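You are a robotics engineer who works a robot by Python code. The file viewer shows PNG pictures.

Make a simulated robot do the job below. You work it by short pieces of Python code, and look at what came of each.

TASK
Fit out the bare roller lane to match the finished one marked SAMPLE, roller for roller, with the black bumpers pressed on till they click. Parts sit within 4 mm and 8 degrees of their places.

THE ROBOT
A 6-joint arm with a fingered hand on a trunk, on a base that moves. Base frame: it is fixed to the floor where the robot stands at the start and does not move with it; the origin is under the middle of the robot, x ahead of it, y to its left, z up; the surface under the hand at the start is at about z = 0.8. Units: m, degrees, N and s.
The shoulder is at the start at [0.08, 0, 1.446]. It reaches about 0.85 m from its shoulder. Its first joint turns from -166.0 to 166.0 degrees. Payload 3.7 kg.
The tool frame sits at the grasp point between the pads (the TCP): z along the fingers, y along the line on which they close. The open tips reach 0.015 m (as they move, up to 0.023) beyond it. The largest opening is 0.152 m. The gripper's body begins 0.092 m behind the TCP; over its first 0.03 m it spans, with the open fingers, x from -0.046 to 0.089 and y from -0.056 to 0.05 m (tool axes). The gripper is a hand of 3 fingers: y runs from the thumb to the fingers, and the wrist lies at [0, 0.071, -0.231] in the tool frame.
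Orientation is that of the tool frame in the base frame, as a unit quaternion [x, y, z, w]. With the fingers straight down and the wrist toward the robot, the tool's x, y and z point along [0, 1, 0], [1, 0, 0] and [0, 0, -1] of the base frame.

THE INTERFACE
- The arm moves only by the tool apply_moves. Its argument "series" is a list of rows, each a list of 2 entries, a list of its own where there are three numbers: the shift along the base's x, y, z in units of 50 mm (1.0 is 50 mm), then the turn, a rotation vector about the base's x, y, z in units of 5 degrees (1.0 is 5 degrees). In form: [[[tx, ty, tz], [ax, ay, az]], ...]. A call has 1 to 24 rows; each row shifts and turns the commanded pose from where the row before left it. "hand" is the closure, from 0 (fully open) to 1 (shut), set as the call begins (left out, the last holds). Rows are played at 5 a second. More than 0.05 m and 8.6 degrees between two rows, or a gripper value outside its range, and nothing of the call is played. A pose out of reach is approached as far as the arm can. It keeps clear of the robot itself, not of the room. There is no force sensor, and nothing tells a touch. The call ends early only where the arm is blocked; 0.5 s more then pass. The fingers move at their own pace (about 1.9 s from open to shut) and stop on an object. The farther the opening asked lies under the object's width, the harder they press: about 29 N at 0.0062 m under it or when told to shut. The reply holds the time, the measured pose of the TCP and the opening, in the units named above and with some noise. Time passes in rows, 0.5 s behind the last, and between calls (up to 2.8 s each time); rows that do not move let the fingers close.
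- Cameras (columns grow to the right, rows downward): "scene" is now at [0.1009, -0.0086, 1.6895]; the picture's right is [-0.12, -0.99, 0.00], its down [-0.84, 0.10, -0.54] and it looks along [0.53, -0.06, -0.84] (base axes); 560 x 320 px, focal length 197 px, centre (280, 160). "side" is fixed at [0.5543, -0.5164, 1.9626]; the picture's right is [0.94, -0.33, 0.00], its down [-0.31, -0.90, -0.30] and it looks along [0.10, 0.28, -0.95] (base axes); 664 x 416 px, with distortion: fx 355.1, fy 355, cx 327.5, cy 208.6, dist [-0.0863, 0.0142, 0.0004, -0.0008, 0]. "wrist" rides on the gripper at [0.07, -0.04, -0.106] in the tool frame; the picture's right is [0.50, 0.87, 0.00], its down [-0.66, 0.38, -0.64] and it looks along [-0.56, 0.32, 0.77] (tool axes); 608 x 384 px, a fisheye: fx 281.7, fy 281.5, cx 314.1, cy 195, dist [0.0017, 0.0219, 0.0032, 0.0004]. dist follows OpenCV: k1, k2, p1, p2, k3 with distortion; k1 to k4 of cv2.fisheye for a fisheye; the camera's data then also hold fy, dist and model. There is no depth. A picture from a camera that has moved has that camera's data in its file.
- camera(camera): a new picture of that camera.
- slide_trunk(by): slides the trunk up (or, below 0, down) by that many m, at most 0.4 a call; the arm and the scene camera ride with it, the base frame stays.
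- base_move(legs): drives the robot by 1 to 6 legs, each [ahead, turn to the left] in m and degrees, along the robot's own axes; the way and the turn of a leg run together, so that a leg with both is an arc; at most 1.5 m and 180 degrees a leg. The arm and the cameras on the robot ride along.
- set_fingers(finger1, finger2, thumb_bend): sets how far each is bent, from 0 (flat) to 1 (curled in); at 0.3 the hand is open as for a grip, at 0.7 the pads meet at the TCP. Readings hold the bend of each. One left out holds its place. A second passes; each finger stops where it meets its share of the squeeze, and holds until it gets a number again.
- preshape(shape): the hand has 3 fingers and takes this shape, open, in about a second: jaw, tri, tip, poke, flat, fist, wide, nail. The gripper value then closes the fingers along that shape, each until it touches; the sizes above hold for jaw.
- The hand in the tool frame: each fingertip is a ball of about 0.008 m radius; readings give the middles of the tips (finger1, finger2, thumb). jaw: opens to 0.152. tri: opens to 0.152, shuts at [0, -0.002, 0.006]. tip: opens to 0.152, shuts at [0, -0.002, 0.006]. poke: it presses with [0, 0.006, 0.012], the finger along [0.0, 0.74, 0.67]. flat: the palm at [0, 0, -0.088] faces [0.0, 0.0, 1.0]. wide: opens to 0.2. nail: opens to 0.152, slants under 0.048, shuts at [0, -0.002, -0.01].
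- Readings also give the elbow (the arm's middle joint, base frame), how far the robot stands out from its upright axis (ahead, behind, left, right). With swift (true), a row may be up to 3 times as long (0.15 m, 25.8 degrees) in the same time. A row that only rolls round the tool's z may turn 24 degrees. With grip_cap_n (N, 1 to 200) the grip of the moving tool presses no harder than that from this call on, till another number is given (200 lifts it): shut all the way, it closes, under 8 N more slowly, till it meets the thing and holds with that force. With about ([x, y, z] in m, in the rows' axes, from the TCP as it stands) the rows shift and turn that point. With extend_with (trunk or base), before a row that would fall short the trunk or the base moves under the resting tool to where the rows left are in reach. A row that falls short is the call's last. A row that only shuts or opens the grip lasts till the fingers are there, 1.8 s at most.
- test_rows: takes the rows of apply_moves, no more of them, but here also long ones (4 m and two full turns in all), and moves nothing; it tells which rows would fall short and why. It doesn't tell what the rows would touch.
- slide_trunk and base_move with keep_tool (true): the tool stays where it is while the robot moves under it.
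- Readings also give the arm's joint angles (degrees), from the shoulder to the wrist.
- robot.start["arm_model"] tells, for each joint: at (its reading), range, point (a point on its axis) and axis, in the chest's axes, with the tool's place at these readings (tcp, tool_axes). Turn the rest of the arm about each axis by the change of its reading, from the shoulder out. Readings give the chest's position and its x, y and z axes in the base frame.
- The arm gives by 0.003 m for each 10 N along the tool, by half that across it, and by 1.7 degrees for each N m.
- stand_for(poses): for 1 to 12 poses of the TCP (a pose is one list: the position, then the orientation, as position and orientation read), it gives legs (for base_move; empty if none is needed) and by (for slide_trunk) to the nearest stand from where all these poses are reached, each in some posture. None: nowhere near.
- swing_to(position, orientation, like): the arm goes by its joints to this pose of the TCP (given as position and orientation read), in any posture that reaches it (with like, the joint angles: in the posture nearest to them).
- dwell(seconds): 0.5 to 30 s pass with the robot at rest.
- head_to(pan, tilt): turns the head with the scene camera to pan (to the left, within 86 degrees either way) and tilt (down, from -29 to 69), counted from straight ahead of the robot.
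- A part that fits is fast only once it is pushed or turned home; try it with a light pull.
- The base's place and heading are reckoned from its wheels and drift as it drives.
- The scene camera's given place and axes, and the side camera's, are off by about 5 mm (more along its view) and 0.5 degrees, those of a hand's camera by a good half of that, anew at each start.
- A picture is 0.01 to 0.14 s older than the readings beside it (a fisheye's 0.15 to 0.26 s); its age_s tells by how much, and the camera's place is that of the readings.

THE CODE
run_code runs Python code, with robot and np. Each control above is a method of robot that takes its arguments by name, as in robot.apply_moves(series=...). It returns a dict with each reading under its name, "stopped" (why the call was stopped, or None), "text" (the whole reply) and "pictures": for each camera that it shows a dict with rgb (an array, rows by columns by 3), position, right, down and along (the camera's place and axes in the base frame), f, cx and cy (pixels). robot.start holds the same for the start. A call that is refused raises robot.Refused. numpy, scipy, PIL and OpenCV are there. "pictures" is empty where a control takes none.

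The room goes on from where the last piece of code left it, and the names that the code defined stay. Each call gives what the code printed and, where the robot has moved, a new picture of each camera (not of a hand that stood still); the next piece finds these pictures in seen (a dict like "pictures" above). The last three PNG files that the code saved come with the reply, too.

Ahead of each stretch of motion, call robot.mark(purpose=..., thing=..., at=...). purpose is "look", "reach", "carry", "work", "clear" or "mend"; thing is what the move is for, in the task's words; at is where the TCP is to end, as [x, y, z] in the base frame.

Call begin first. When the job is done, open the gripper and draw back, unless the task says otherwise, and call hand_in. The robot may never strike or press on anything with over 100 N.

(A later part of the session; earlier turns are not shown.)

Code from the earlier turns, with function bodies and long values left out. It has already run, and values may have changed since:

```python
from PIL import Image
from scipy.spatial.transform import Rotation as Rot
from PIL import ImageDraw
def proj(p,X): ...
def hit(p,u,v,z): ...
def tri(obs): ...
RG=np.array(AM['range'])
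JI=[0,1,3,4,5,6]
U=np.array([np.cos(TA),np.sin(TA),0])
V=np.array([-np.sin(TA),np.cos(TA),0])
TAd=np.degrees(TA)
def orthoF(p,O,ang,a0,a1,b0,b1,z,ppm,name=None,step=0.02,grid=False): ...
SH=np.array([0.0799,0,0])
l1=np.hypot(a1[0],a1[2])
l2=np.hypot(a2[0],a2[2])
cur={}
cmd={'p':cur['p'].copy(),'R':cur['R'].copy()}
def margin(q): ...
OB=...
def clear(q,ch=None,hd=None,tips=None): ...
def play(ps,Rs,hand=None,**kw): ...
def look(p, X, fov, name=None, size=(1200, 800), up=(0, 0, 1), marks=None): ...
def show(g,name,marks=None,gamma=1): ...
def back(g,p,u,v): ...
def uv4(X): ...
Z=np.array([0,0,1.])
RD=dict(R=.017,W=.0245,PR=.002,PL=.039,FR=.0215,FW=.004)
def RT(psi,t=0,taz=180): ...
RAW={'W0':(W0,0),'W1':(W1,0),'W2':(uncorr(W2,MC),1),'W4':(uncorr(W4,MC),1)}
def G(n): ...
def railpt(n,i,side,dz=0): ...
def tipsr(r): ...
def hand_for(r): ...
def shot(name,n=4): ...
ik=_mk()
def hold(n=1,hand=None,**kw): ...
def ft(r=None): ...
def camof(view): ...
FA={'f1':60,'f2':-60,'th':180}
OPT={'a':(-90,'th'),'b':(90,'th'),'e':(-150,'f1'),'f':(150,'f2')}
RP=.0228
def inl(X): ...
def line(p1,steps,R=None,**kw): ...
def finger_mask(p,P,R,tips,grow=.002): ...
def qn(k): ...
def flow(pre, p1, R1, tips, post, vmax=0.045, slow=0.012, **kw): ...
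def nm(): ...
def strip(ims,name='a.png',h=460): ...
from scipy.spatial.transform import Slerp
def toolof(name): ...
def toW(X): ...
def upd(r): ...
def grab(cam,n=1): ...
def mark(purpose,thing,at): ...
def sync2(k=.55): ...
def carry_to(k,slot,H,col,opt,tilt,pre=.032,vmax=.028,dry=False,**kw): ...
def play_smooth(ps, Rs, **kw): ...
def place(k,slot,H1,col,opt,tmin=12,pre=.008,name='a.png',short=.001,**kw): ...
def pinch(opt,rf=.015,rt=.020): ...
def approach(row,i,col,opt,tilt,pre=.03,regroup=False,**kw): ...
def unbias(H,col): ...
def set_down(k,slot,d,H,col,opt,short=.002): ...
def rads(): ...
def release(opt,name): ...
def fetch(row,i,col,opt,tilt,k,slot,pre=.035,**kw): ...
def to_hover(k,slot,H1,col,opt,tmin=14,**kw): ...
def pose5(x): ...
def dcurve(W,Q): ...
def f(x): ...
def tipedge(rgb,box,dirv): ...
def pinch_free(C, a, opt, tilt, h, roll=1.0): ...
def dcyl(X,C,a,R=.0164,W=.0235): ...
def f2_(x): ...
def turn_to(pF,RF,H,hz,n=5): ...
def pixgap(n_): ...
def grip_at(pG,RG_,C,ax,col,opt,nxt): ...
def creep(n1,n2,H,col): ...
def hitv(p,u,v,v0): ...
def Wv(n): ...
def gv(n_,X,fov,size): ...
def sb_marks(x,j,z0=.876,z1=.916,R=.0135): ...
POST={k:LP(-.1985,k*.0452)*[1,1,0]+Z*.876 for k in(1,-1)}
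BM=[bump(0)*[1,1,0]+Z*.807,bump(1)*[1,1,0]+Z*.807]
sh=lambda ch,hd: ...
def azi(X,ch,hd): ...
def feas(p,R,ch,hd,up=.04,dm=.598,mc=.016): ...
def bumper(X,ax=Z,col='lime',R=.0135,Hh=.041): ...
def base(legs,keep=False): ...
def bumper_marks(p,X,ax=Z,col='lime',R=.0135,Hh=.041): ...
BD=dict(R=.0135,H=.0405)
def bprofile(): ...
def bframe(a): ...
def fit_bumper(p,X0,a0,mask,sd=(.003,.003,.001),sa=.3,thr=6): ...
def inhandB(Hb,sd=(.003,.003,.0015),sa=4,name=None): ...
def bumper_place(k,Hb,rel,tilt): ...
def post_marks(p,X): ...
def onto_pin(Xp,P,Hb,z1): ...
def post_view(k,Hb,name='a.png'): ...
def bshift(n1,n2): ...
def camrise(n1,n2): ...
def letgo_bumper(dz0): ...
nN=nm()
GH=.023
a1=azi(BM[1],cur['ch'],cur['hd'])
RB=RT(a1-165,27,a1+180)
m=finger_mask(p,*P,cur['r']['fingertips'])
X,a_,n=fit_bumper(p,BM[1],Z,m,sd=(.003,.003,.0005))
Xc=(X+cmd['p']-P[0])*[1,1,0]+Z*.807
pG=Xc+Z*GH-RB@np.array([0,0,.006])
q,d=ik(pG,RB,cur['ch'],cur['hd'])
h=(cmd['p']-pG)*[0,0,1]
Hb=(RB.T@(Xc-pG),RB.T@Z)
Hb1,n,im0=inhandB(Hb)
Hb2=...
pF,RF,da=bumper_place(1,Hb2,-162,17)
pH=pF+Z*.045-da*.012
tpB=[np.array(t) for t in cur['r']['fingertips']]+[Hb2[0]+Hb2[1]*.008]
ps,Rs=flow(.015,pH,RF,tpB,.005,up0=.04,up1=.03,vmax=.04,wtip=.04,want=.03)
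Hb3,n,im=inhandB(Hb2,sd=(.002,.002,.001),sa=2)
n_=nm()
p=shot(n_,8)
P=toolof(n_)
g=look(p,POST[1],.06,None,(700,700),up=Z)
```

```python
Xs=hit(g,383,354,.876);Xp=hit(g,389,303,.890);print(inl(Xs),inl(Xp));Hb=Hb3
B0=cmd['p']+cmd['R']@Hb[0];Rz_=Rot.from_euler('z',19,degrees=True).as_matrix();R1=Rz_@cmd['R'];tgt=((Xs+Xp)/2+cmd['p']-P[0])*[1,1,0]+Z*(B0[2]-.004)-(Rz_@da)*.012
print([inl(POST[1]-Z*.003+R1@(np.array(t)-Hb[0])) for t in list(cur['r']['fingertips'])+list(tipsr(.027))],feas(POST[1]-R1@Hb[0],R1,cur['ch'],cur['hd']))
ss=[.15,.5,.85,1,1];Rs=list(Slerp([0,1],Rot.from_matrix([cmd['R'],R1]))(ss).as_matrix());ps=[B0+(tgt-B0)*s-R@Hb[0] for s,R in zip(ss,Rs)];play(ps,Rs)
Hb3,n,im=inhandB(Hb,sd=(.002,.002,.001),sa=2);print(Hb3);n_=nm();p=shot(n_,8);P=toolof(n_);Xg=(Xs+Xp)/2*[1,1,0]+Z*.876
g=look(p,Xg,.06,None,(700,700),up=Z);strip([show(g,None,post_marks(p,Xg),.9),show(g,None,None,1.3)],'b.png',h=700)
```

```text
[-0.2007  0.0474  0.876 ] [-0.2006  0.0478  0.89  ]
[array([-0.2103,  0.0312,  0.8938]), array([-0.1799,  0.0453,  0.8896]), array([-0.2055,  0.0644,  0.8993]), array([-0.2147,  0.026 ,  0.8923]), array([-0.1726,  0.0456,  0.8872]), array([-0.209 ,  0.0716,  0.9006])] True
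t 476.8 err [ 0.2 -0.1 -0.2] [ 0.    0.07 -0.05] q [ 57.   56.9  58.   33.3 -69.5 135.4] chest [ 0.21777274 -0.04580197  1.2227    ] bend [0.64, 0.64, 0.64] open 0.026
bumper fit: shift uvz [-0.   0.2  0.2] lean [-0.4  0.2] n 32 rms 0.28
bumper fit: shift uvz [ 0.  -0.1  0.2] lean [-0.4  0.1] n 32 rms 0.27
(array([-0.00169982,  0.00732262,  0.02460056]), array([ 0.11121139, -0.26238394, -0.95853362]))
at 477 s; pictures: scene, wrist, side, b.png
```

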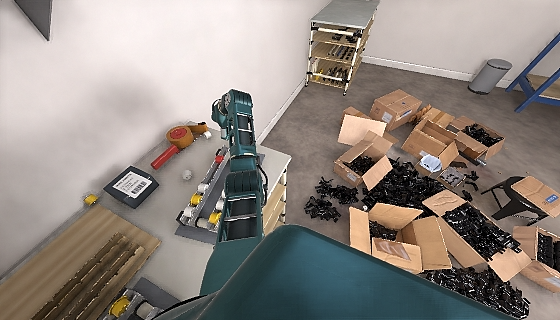

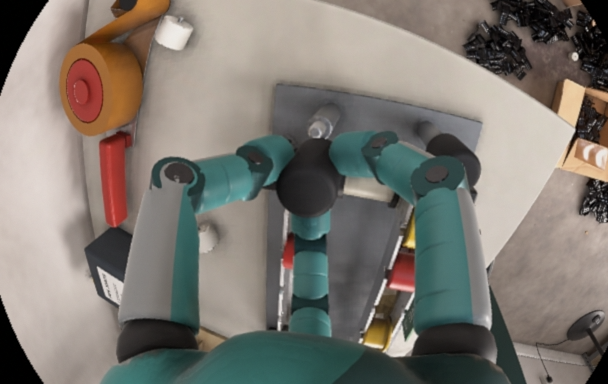

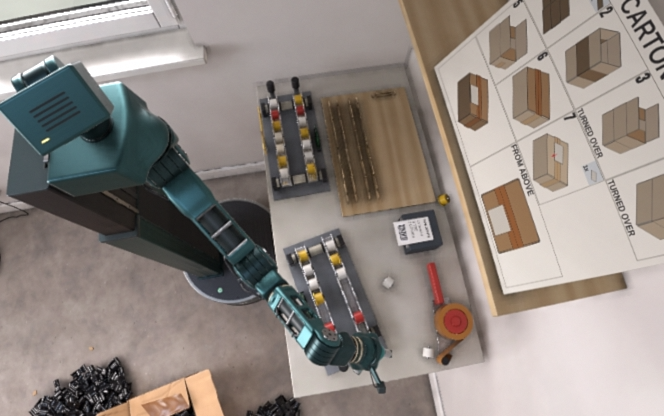

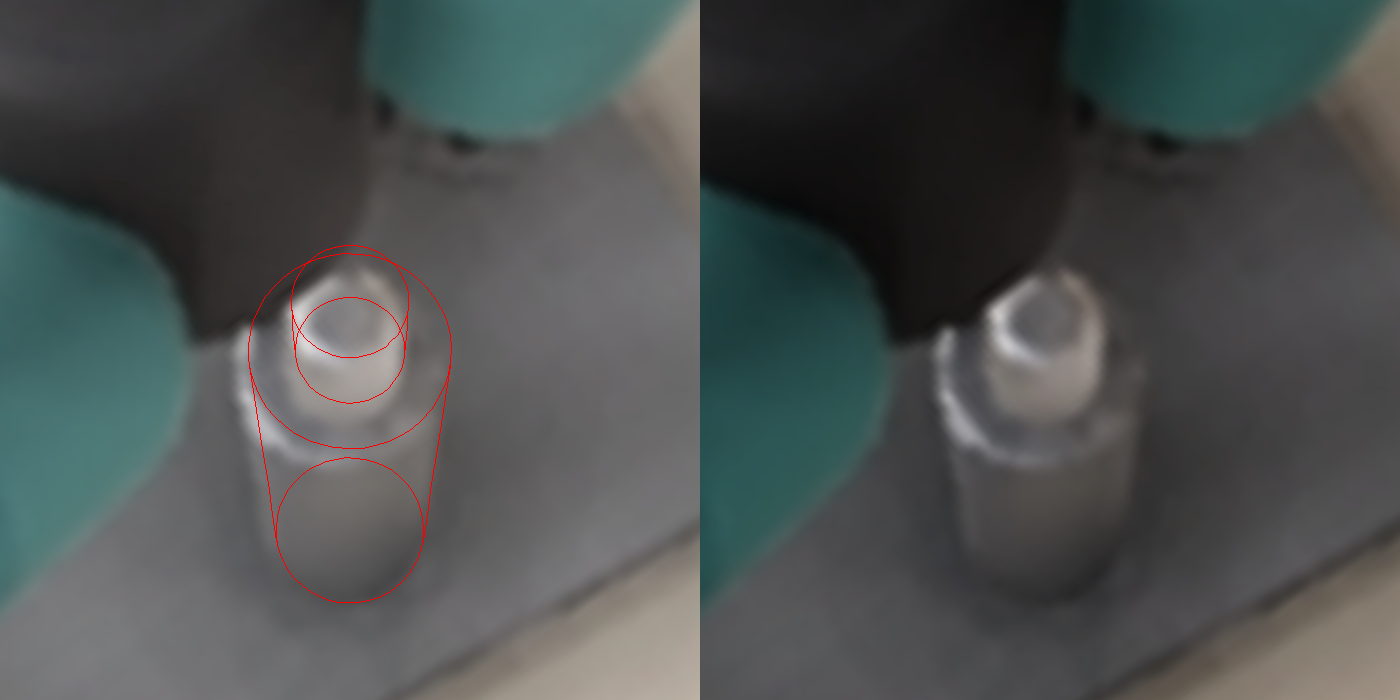

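```python
nFloor=n_;Xs=hit(g,341,367,.876);Xp=hit(g,343,319,.890);print(inl(Xs),inl(Xp));Hb=((Hb3[0]+Hb[0])/2,(Hb3[1]+Hb[1])/np.linalg.norm(Hb3[1]+Hb[1]));nref=n_
onto_pin((Xs+Xp)/2,P,Hb,.882);n_=nm();p=shot(n_,4);P=toolof(n_);print('lag %.1f %.1f'%((cur['p']-cmd['p'])[2]*1e3,(P[0]-cmd['p'])[2]*1e3),'slip px',bshift(nref,n_))
B=P[0]+P[1]@Hb[0];show(look(p,B-Z*.005,.08,None,(700,800),up=Z),'a.png',bumper_marks(p,B,P[1]@Hb[1],R=.0137),.8)
```

```text
[-0.2016  0.0462  0.876 ] [-0.2017  0.0464  0.89  ]
to go [ 8.5 -8.4 -0. ] bottom z 0.9168
t 478.9 err [-1.5 -0.3 -1.4] [ 0.3   0.16 -0.02] q [ 56.5  58.3  47.4  35.3 -62.1 130.4] chest [ 0.21777213 -0.04570197  1.2227    ] bend [0.65, 0.64, 0.64] open 0.0261
t 478.9 r [20.1 19.4 18.9] z [4.7 5.2 5. ] bend [0.65, 0.64, 0.64] stopped None
lag -1.4 0.3 slip px -0.43
at 479 s; pictures: scene, wrist, side, a.png
```

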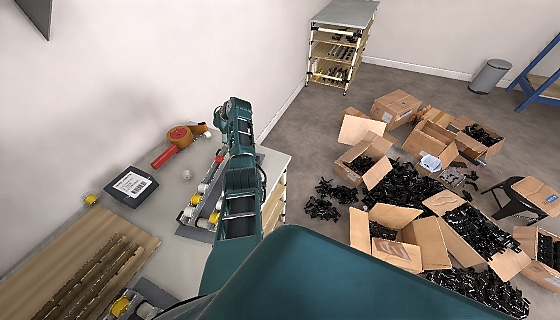

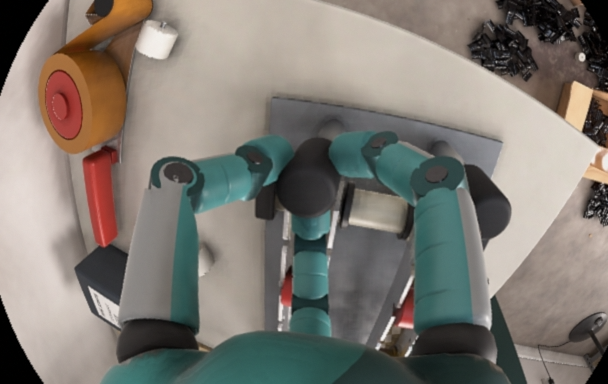

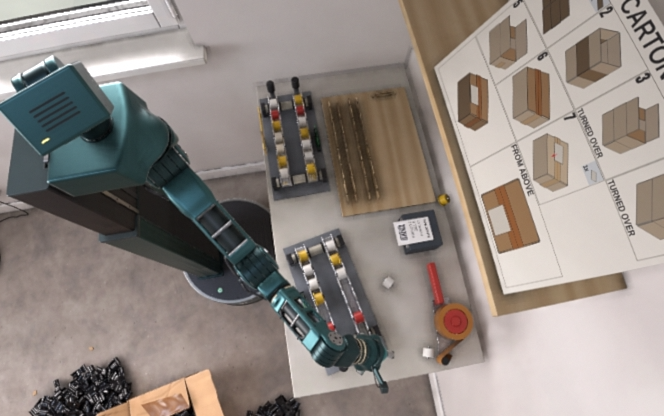

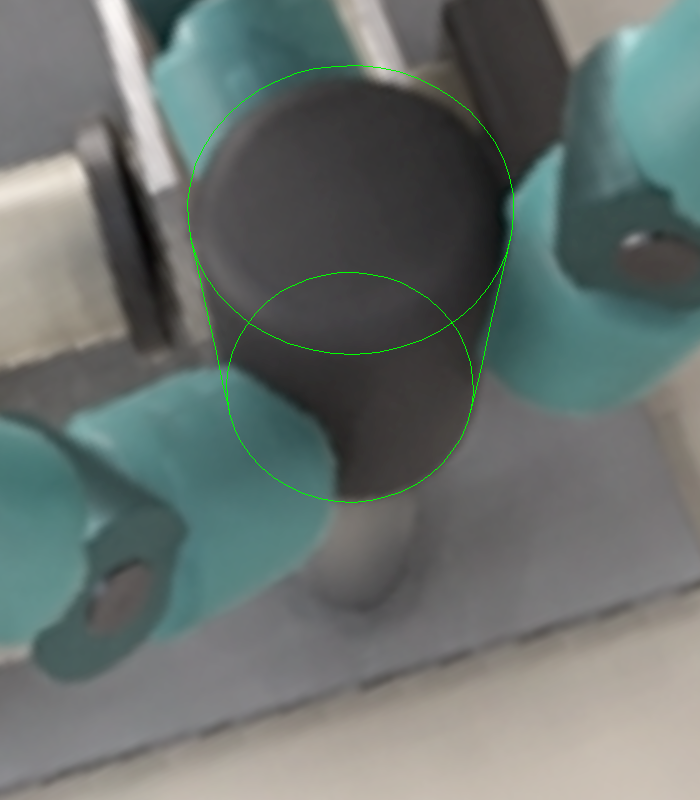

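```python
mark('work','black bumper',cmd['p']-Z*.008);pS=cmd['p'].copy();n0=list(RAW)[-1]
def press_step(dz,steps=(1,1)):
    line(pS-Z*dz,steps);n_=nm();shot(n_,3);P=toolof(n_);lag=((cur['p']-cmd['p'])[2]+(P[0]-cmd['p'])[2])/2;rise=camrise(n0,n_)
    print('aim %.1f'%(-dz*1e3),'lag %.1f'%(lag*1e3),'moved',rise,'slip px',bshift(nref,n_));ft();return lag,rise[2]/1e3
lag,r1=press_step(.012,(.3,.6,.85,1,1))
if abs(bshift(nref,list(RAW)[-1]))<2:
    lag,r2=press_step(min(.021,-r1+.0098),(.5,1,1))
```

```text
t 480.4 err [-0.8  1.   3.7] [ 0.27  0.   -0.  ] q [ 56.6  58.   46.   35.9 -60.5 129.2] chest [ 0.21826663 -0.04479894  1.224     ] bend [0.65, 0.65, 0.64] open 0.0264
aim -12.0 lag 3.8 moved [ 0.   0.3 -8.6] slip px -0.86
t 480.4 r [20.1 19.4 18.9] z [4.7 5.2 5. ] bend [0.65, 0.65, 0.64] stopped None
t 481.5 err [-0.8  1.1  9.6] [-0.04 -0.36 -0.1 ] q [ 56.6  58.   45.6  36.2 -59.9 128.7] chest [ 0.21715811 -0.04340567  1.2225    ] bend [0.65, 0.65, 0.64] open 0.0266
aim -18.4 lag 8.9 moved [ 0.3  0.3 -9.7] slip px -0.23
t 481.5 r [19.7 19.4 18.9] z [3.8 5.2 5. ] bend [0.65, 0.65, 0.64] stopped None
at 481 s; pictures: scene, wrist, side
```

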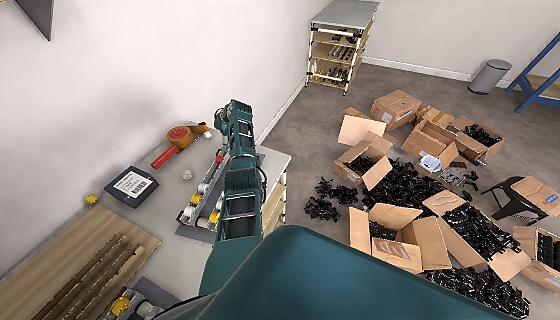

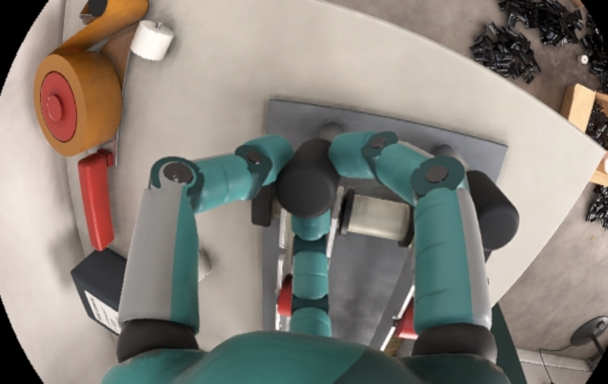

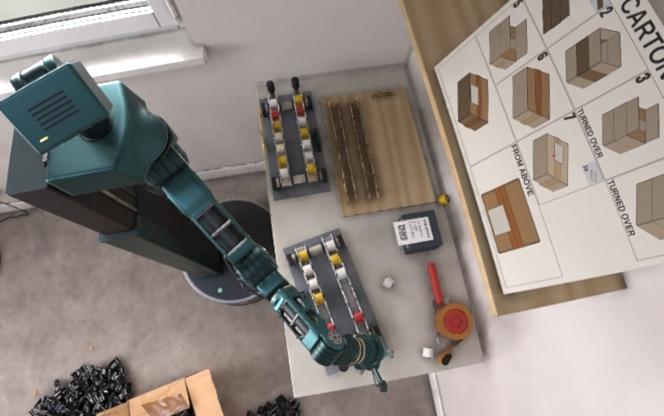

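```python
lag,r3=press_step(.0055,(.3,.7,1,1,1))
```

```text
t 483.0 err [-0.8  1.  -2.3] [ 0.57  0.2  -0.06] q [ 56.6  58.   46.4  35.7 -61.2 129.7] chest [ 0.21778128 -0.04720194  1.2216    ] bend [0.65, 0.65, 0.64] open 0.0261
aim -5.5 lag -2.5 moved [ 0.2  0.1 -8.3] slip px -1.19
t 483.0 r [19.9 19.4 18.9] z [5.4 5.2 5. ] bend [0.65, 0.65, 0.64] stopped None
at 483 s; pictures: scene, wrist, side
```

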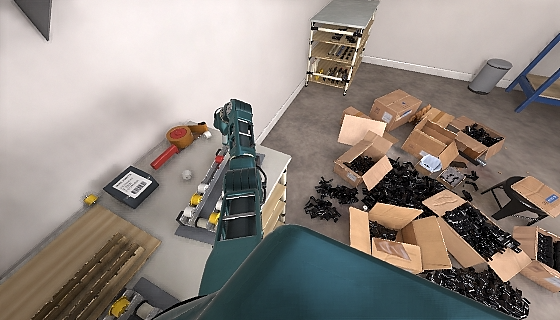

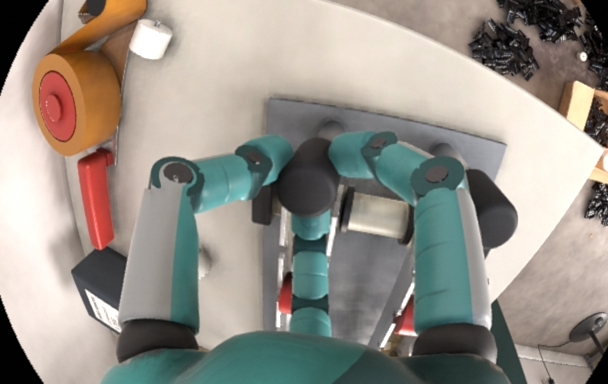

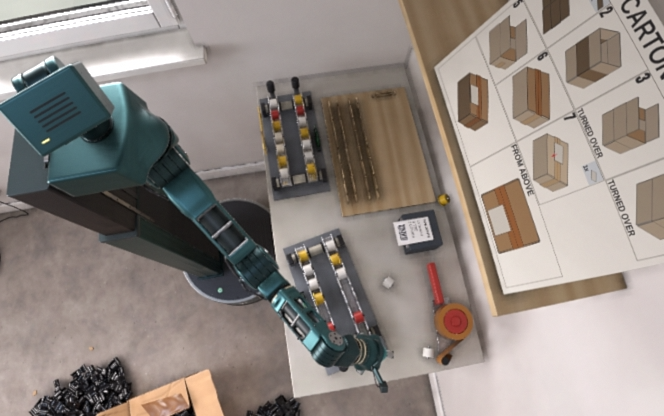

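```python
import inspect
import builtins
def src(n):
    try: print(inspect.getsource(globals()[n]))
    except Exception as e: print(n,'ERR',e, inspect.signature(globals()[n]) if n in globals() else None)
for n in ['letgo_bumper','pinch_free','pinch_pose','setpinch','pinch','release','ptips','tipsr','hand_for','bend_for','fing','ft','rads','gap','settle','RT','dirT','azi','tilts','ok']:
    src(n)
```

```text
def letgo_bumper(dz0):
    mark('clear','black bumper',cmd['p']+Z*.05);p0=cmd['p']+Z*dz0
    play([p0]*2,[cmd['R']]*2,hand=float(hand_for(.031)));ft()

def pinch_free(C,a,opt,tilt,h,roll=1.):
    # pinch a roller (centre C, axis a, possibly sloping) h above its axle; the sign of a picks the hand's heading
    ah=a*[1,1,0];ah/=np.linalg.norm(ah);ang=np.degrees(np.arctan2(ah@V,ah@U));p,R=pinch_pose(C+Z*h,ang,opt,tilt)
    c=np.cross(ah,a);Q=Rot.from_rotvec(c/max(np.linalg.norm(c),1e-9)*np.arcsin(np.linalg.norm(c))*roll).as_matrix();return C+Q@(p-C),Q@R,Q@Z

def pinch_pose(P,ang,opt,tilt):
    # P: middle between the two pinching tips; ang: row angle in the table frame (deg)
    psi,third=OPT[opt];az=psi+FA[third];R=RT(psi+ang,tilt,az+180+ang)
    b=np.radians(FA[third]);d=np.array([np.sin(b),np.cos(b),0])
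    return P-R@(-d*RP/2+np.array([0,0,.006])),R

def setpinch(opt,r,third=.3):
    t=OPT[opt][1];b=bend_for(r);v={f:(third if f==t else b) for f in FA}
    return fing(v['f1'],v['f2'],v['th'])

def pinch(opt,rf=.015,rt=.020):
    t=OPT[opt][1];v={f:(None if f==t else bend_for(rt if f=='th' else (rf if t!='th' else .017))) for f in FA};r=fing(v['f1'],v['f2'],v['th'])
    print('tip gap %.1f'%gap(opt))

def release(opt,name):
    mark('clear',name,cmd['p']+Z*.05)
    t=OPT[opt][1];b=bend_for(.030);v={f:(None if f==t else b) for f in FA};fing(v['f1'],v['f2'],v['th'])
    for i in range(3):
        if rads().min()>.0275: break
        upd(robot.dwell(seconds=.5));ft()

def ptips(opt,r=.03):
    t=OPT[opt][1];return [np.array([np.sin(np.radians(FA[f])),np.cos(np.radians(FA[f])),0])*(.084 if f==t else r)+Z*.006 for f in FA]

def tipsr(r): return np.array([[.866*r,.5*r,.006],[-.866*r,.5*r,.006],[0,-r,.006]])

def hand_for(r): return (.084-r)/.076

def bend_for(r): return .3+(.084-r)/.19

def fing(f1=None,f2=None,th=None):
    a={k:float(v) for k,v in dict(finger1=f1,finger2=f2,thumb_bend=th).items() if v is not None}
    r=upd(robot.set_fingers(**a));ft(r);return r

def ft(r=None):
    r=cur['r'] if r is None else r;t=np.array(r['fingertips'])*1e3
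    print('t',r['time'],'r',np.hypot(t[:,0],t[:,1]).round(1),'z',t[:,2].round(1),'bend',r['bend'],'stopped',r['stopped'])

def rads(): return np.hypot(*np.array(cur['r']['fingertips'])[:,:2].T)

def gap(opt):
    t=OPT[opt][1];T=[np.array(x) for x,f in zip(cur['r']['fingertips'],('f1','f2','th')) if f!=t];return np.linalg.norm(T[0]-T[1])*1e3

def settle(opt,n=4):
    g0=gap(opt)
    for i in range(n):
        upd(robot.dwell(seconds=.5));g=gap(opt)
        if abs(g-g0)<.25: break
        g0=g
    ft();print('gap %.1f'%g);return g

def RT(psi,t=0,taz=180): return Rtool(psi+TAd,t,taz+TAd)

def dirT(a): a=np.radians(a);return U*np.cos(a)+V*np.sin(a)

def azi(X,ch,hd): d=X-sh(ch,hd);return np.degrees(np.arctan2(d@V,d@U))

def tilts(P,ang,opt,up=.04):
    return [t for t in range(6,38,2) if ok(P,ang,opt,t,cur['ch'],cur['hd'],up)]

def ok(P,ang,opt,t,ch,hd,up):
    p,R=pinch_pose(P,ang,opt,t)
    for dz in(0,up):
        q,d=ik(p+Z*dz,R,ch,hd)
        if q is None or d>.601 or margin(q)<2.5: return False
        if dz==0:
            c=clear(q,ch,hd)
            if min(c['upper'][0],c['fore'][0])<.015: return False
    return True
at 483 s; pictures: none, as the robot has not moved
```

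```python
print(uv4(cmd['p']),uv4(cur['p']),cur['q'])
letgo_bumper(-.0028)
for i in range(3):
    if rads().min()>.028: break
    upd(robot.dwell(seconds=.5));ft()
```

```text
[ 0.7408 -0.5334  0.9028] [ 0.7399 -0.5325  0.9005] [ 56.6  58.    0.   46.4  35.7 -61.2 129.7]
t 484.0 err [0.5 0.2 0.3] [ 0.29  0.01 -0.07] q [ 56.5  58.1  46.3  35.7 -60.8 129.5] chest [ 0.21867272 -0.04579648  1.2226    ] bend [0.59, 0.59, 0.58] open 0.045
t 484.0 r [30.5 29.7 28.3] z [4.6 5.8 5.9] bend [0.59, 0.59, 0.58] stopped None
at 484 s; pictures: scene, wrist, side
```

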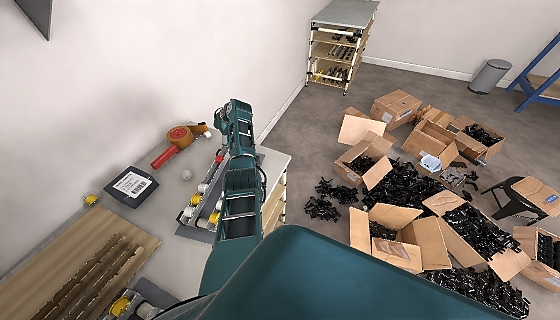

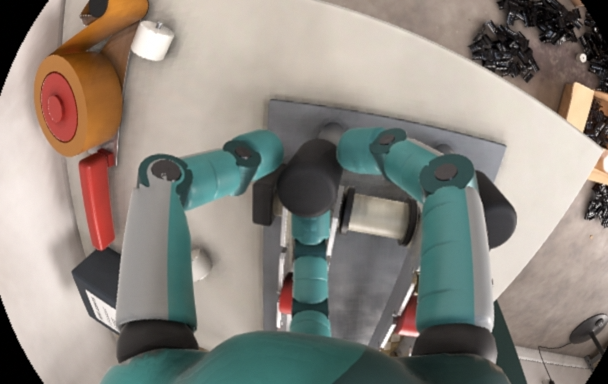

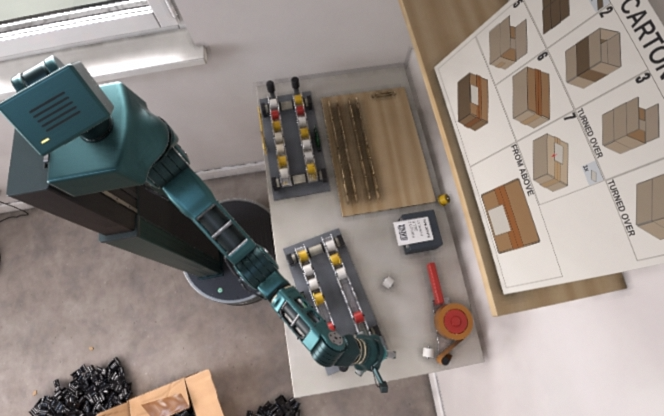

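```python
q,d=ik(cmd['p']+Z*.05,cmd['R'],cur['ch'],cur['hd']);print(q,d,margin(q))
bF=cmd['p'].copy();print(uv4(bF))
line(cmd['p']+Z*.05,[.06,.22,.48,.76,.94,1]);ft()
OB['bF']=(float(bF@U-.014),float(bF@U+.014),float(bF@V-.014),float(bF@V+.014),.79,.917)
p=shot('aBF');print(uv4(cur['p']))
```

```text
[ 56.17585196  60.53220522   0.          51.82183363  33.5396235
 -67.29950816 134.3516151 ] 0.5740166056328817 37.64838490475404
[ 0.7408 -0.5334  0.9   ]
t 485.7 err [-0.9 -0.  -2.6] [ 0.29  0.01 -0.07] q [ 56.6  60.6  51.6  33.6 -67.4 134.4] chest [ 0.21867333 -0.04589648  1.2226    ] bend [0.58, 0.58, 0.58] open 0.0457
t 485.7 r [32.2 31.1 31.2] z [5.5 6.3 5.9] bend [0.58, 0.58, 0.58] stopped None
[ 0.7399 -0.5335  0.9474]
at 486 s; pictures: scene, wrist, side
```

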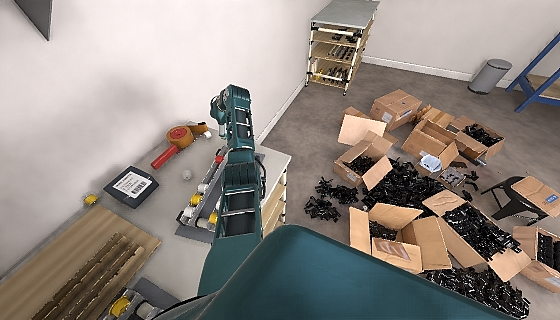

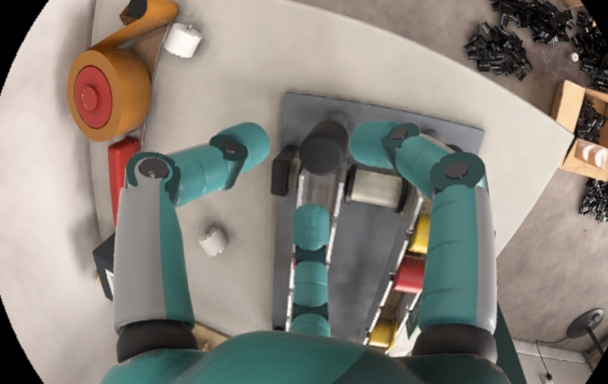

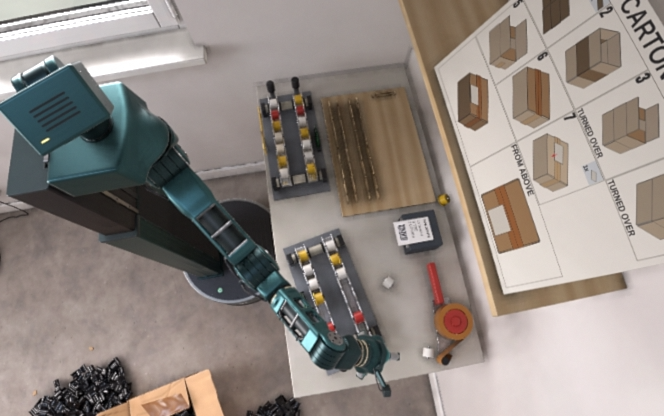

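```python
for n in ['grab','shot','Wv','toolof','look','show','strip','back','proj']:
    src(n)
print(RD,OPT,FA,RP,SH,WR,l1,l2,RG,JI)
print(list(RAW)[-12:])
print({k:np.round(G(k),4) for k in ('qN','qF','rl')})
for k in(-1,1):
    print([uv4(railpt(qn(k),s-4,0,-.0063)).tolist() for s in range(1,8)])
```

```text
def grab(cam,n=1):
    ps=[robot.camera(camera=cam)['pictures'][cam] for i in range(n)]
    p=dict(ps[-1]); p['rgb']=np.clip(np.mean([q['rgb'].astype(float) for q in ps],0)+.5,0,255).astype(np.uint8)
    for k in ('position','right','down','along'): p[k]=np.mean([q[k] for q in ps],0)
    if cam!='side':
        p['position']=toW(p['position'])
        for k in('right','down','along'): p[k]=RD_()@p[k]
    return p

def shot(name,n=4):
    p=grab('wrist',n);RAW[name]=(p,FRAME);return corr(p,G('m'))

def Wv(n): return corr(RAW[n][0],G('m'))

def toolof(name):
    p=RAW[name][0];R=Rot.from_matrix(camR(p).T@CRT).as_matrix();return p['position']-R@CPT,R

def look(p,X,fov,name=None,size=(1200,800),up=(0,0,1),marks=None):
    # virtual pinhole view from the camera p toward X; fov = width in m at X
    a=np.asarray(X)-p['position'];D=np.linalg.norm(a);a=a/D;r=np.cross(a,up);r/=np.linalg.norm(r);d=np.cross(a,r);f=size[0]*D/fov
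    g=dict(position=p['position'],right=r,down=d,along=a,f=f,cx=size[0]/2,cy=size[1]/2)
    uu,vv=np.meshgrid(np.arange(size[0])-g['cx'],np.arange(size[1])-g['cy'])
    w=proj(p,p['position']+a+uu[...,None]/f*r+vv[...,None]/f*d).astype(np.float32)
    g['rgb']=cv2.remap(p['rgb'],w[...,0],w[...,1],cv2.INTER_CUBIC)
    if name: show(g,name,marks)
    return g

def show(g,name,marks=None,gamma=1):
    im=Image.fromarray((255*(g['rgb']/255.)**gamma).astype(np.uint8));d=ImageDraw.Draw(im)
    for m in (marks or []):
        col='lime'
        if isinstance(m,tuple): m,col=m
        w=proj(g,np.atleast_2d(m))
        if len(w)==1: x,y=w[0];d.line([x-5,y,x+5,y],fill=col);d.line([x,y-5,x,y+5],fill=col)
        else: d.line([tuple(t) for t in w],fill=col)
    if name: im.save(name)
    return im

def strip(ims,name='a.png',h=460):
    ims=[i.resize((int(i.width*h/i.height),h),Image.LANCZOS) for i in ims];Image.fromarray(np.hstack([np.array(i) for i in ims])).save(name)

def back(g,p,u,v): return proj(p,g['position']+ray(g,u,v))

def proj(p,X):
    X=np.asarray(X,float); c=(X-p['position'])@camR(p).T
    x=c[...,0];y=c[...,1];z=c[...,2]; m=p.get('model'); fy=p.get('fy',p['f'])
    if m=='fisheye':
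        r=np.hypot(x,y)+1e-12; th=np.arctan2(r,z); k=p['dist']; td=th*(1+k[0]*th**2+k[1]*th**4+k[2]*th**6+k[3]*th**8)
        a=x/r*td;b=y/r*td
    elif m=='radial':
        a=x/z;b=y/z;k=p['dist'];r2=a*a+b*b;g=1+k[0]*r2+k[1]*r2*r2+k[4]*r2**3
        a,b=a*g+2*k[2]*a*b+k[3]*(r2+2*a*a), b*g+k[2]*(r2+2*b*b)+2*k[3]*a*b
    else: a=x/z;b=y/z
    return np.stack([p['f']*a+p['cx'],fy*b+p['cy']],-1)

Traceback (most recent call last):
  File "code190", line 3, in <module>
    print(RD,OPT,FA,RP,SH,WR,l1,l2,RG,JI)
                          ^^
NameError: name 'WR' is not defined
at 486 s; pictures: none, as the robot has not moved
```

```python
print(RD,OPT,FA,RP,RG,JI)
print(ik.__closure__ and [(n,c.cell_contents) for n,c in zip(ik.__code__.co_freevars,ik.__closure__)])
print(list(RAW)[-12:])
print({k:np.round(G(k),4) for k in ('qN','qF','rl')})
for k in(-1,1):
    print([uv4(railpt(qn(k),s-4,0,-.0063)).tolist() for s in range(1,8)])
pS=camof('S');pS['rgb']=grab('side',6)['rgb']
orthoF(pS,np.zeros(3),TAd,.48,1.16,-.68,.1,.815,1300,'a.png',.04)
pw=Wv('aBF');Image.fromarray(pw['rgb']).resize((1520,960),Image.BICUBIC).save('b.png')
```

```text
{'R': 0.0164, 'W': 0.0235, 'PR': 0.002, 'PL': 0.033, 'FR': 0.02035, 'FW': 0.003} {'a': (-90, 'th'), 'b': (90, 'th'), 'e': (-150, 'f1'), 'f': (150, 'f2')} {'f1': 60, 'f2': -60, 'th': 180} 0.0228 [[-164.  164.]
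 [ -66.  124.]
 [   0.    0.]
 [   2.  147.]
 [-164.  164.]
 [-115.   55.]
 [-172.  172.]] [0, 1, 3, 4, 5, 6]
[('R_z', array([[ 1.80514147e-04,  7.65969830e-01,  6.42876494e-01],
       [ 9.99999980e-01, -1.94426610e-04, -4.91373173e-05],
       [ 8.73545948e-05,  6.42876490e-01, -7.65969850e-01]])), ('SH', array([0.0799, 0.    , 0.    ])), ('WR', array([ 2.08629549e-06,  7.06998948e-02, -2.30600088e-01])), ('l1', np.float64(0.3430501208493188)), ('l2', np.float64(0.264052055739545)), ('o1', np.float64(0.10222760732427566)), ('o2', np.float64(-0.13300071635447125))]
['W158', 'W159', 'W160', 'W161', 'W162', 'W163', 'W164', 'W165', 'W166', 'W167', 'W168', 'aBF']
{'qN': array([ 0.6124, -0.3541,  0.8826,  0.1936]), 'qF': array([ 0.7011, -0.3363,  0.8829,  0.1946]), 'rl': array([0.0456, 0.0303, 0.1736])}
[[0.6387, -0.4883, 0.8763], [0.6299, -0.4436, 0.8763], [0.6212, -0.3989, 0.8763], [0.6124, -0.3541, 0.8763], [0.6036, -0.3094, 0.8763], [0.5949, -0.2647, 0.8763], [0.5861, -0.22, 0.8763]]
[[0.7275, -0.4704, 0.8766], [0.7187, -0.4257, 0.8766], [0.7099, -0.381, 0.8766], [0.7011, -0.3363, 0.8766], [0.6923, -0.2916, 0.8766], [0.6835, -0.2468, 0.8766], [0.6747, -0.2021, 0.8766]]
at 486 s; pictures: a.png, b.png
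```

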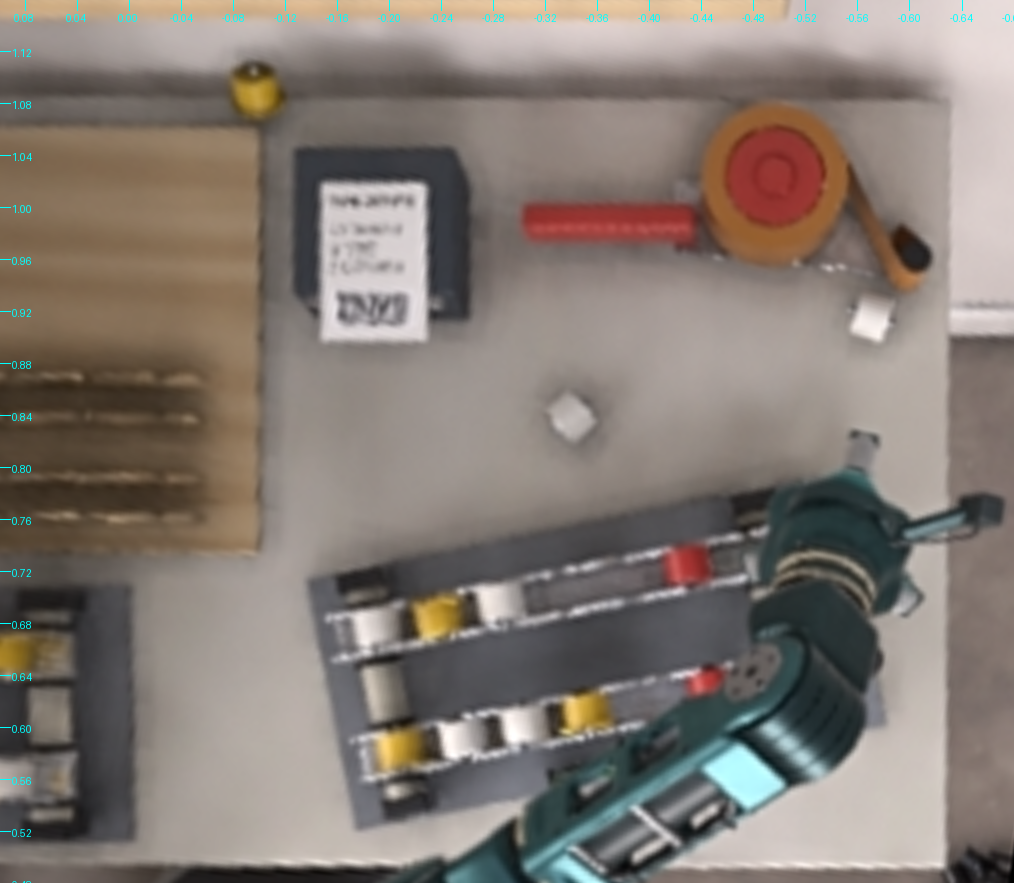

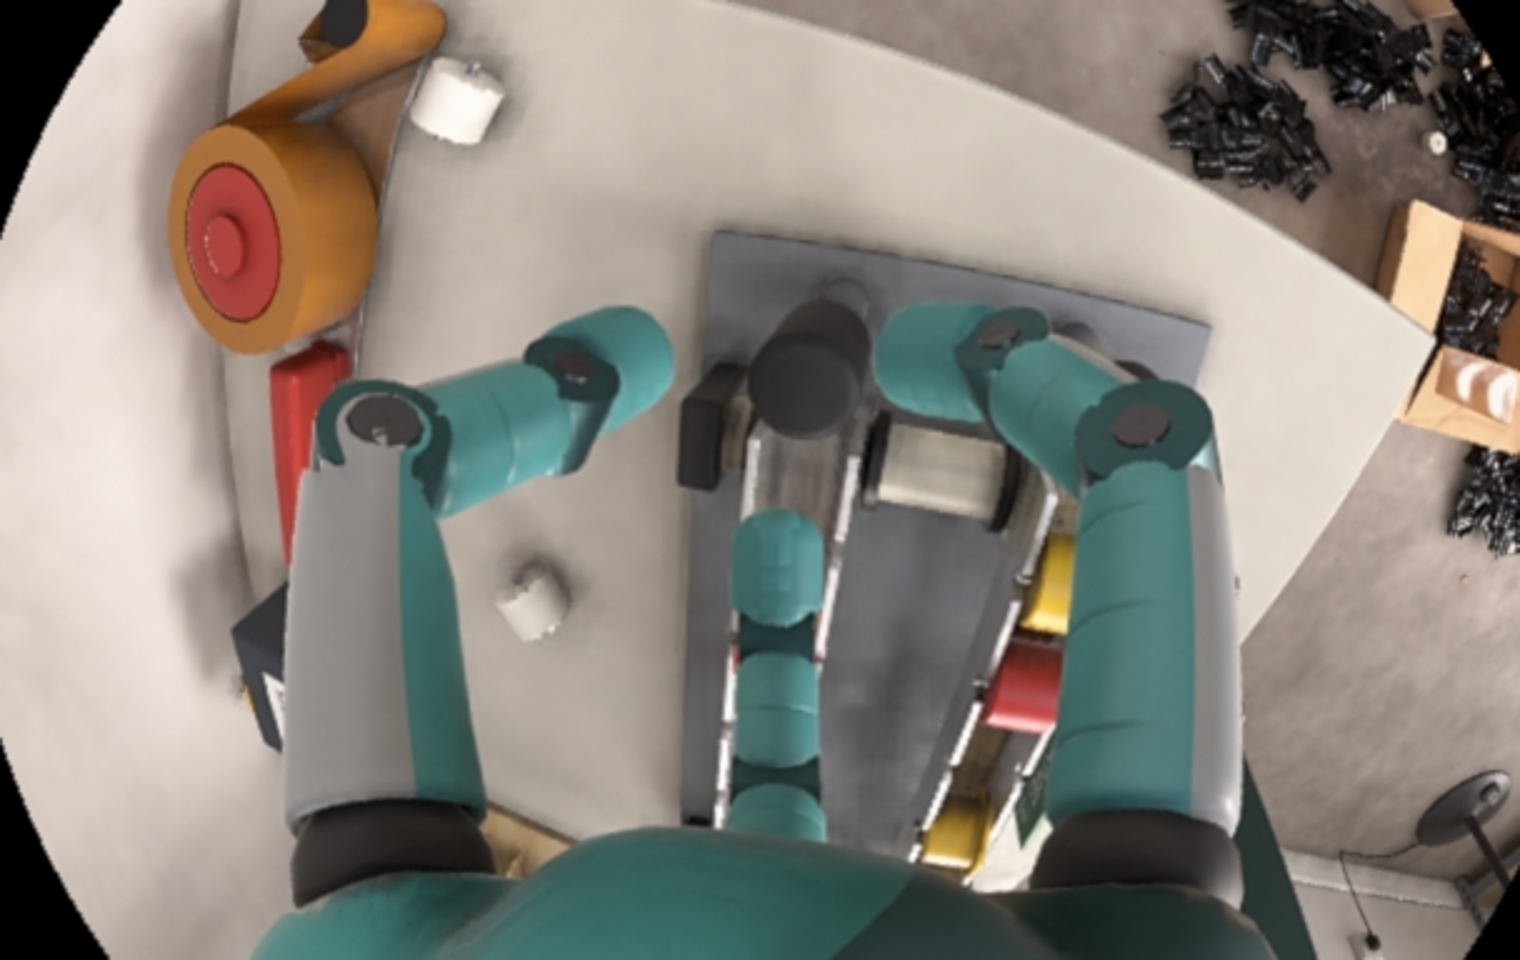

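```python
pw=shot('aBF2',10)
Xc=hit(pw,575,57,.016);print(Xc,uv4(Xc))
pc=grab('scene',10);print(proj(pc,Xc))
g1=look(pw,Xc,.3,None,(700,700),up=Z);g2=look(pc,Xc,.6,None,(700,700),up=Z)
strip([show(g1,None,[],.8),show(g2,None,[(Xc,'red')],.8)],'a.png',h=700)
Image.fromarray(pc['rgb']).resize((1680,960),Image.BICUBIC).save('b.png')
```

```text
[-0.20170807 -0.98742857  0.016     ] [-0.0316 -1.0073  0.016 ]
[365.83644386 210.39086905]
at 486 s; pictures: a.png, b.png
```

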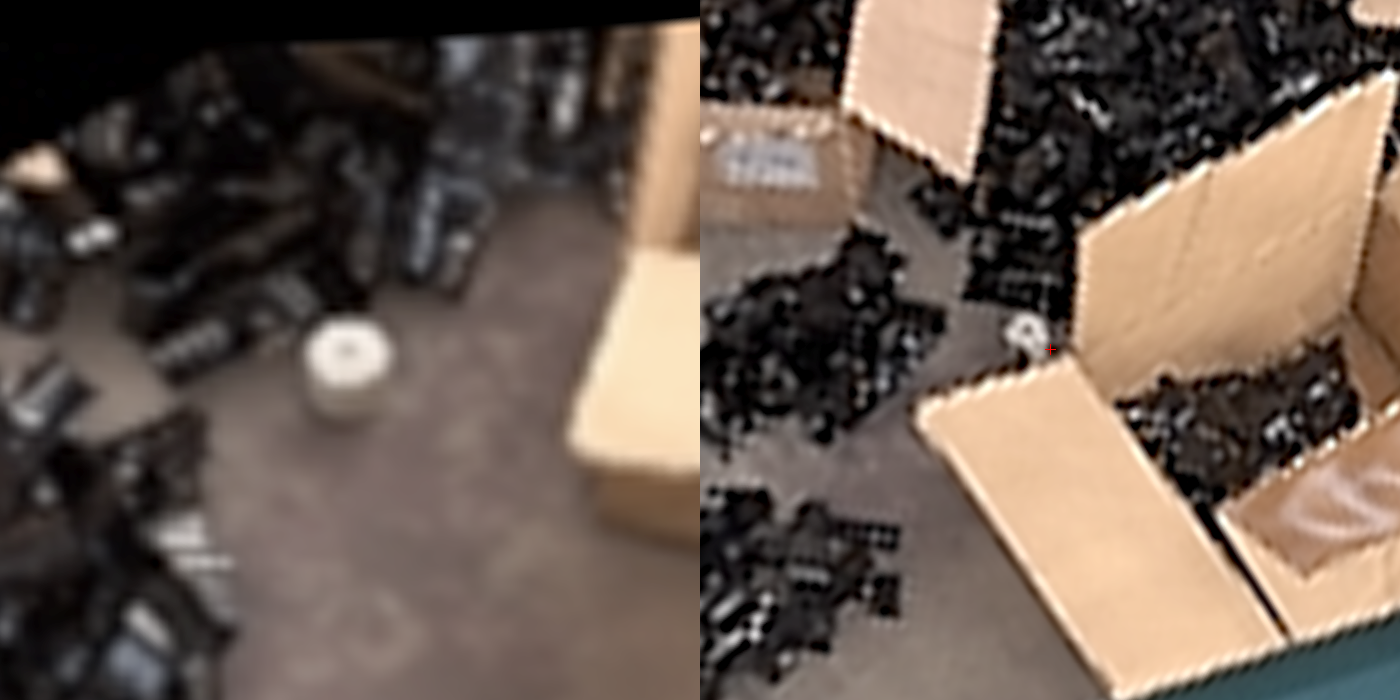

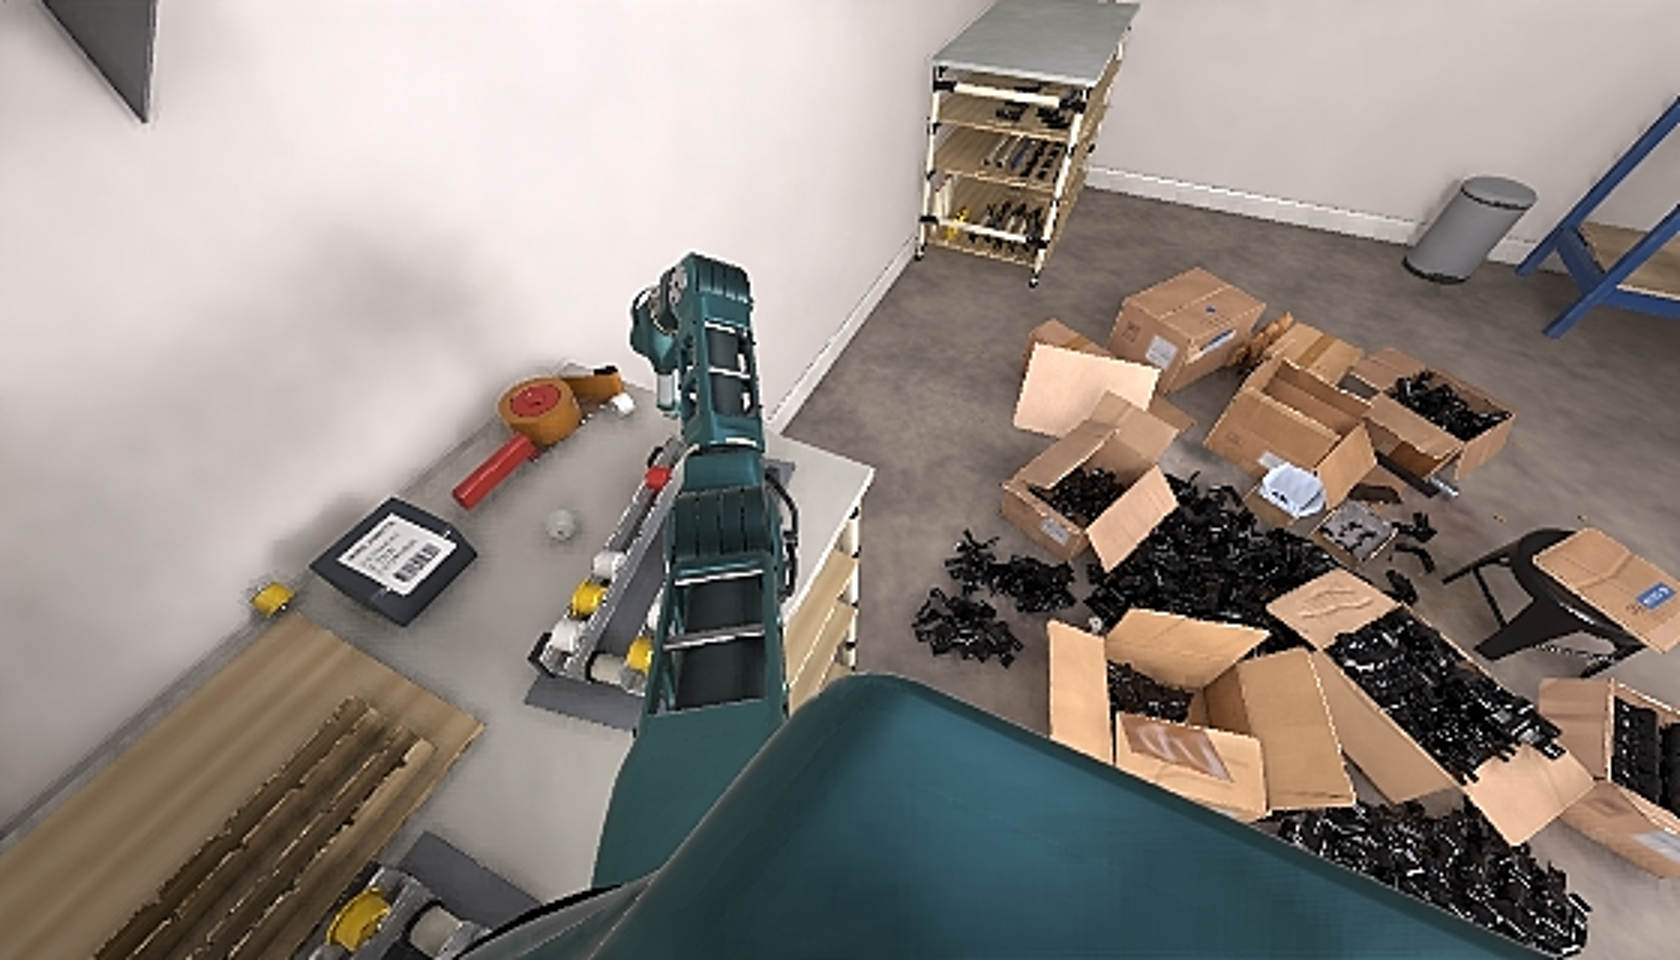

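```python
w1=back(g1,pw,349,350);w2=back(g2,pc,326,331)
Xc,e=tri([(pw,*w1),(pc,*w2)]);print(Xc,uv4(Xc),e)
print(uv4(hit(pw,*w1,.03)),uv4(hit(pc,*w2,.03)))
def omap(p,z,u0=-.7,u1=1.1,v0=-1.7,v1=.4,ppm=380):
    im=orthoF(p,np.zeros(3),TAd,u0,u1,v0,v1,z,ppm,None,.1);d=ImageDraw.Draw(im)
    f=lambda u,v:((v1-v)*ppm,(u1-u)*ppm)
    d.rectangle([f(1.09,.4),f(.498,-.63)],outline='yellow');b=toW(cur['r']['robot x, y, heading'][:2]+[0]);u,v=b@U,b@V
    d.ellipse([f(u+.27,v+.3),f(u-.27,v-.3)],outline='lime');x,y=f(Xc@U,Xc@V);d.ellipse([x-8,y-8,x+8,y+8],outline='red');return im
strip([omap(pc,.02),omap(pw,.02)],'a.png',h=684);omap(pS,.02).save('b.png')
```

```text
[-0.17520653 -0.98235214  0.05782362] [-0.0063 -0.9978  0.0578] [array([ 1.5, -0.8]), array([-0.6,  0.6])]
[-0.0212 -1.0022  0.03  ] [-0.0155 -1.0236  0.03  ]
at 486 s; pictures: a.png, b.png
```

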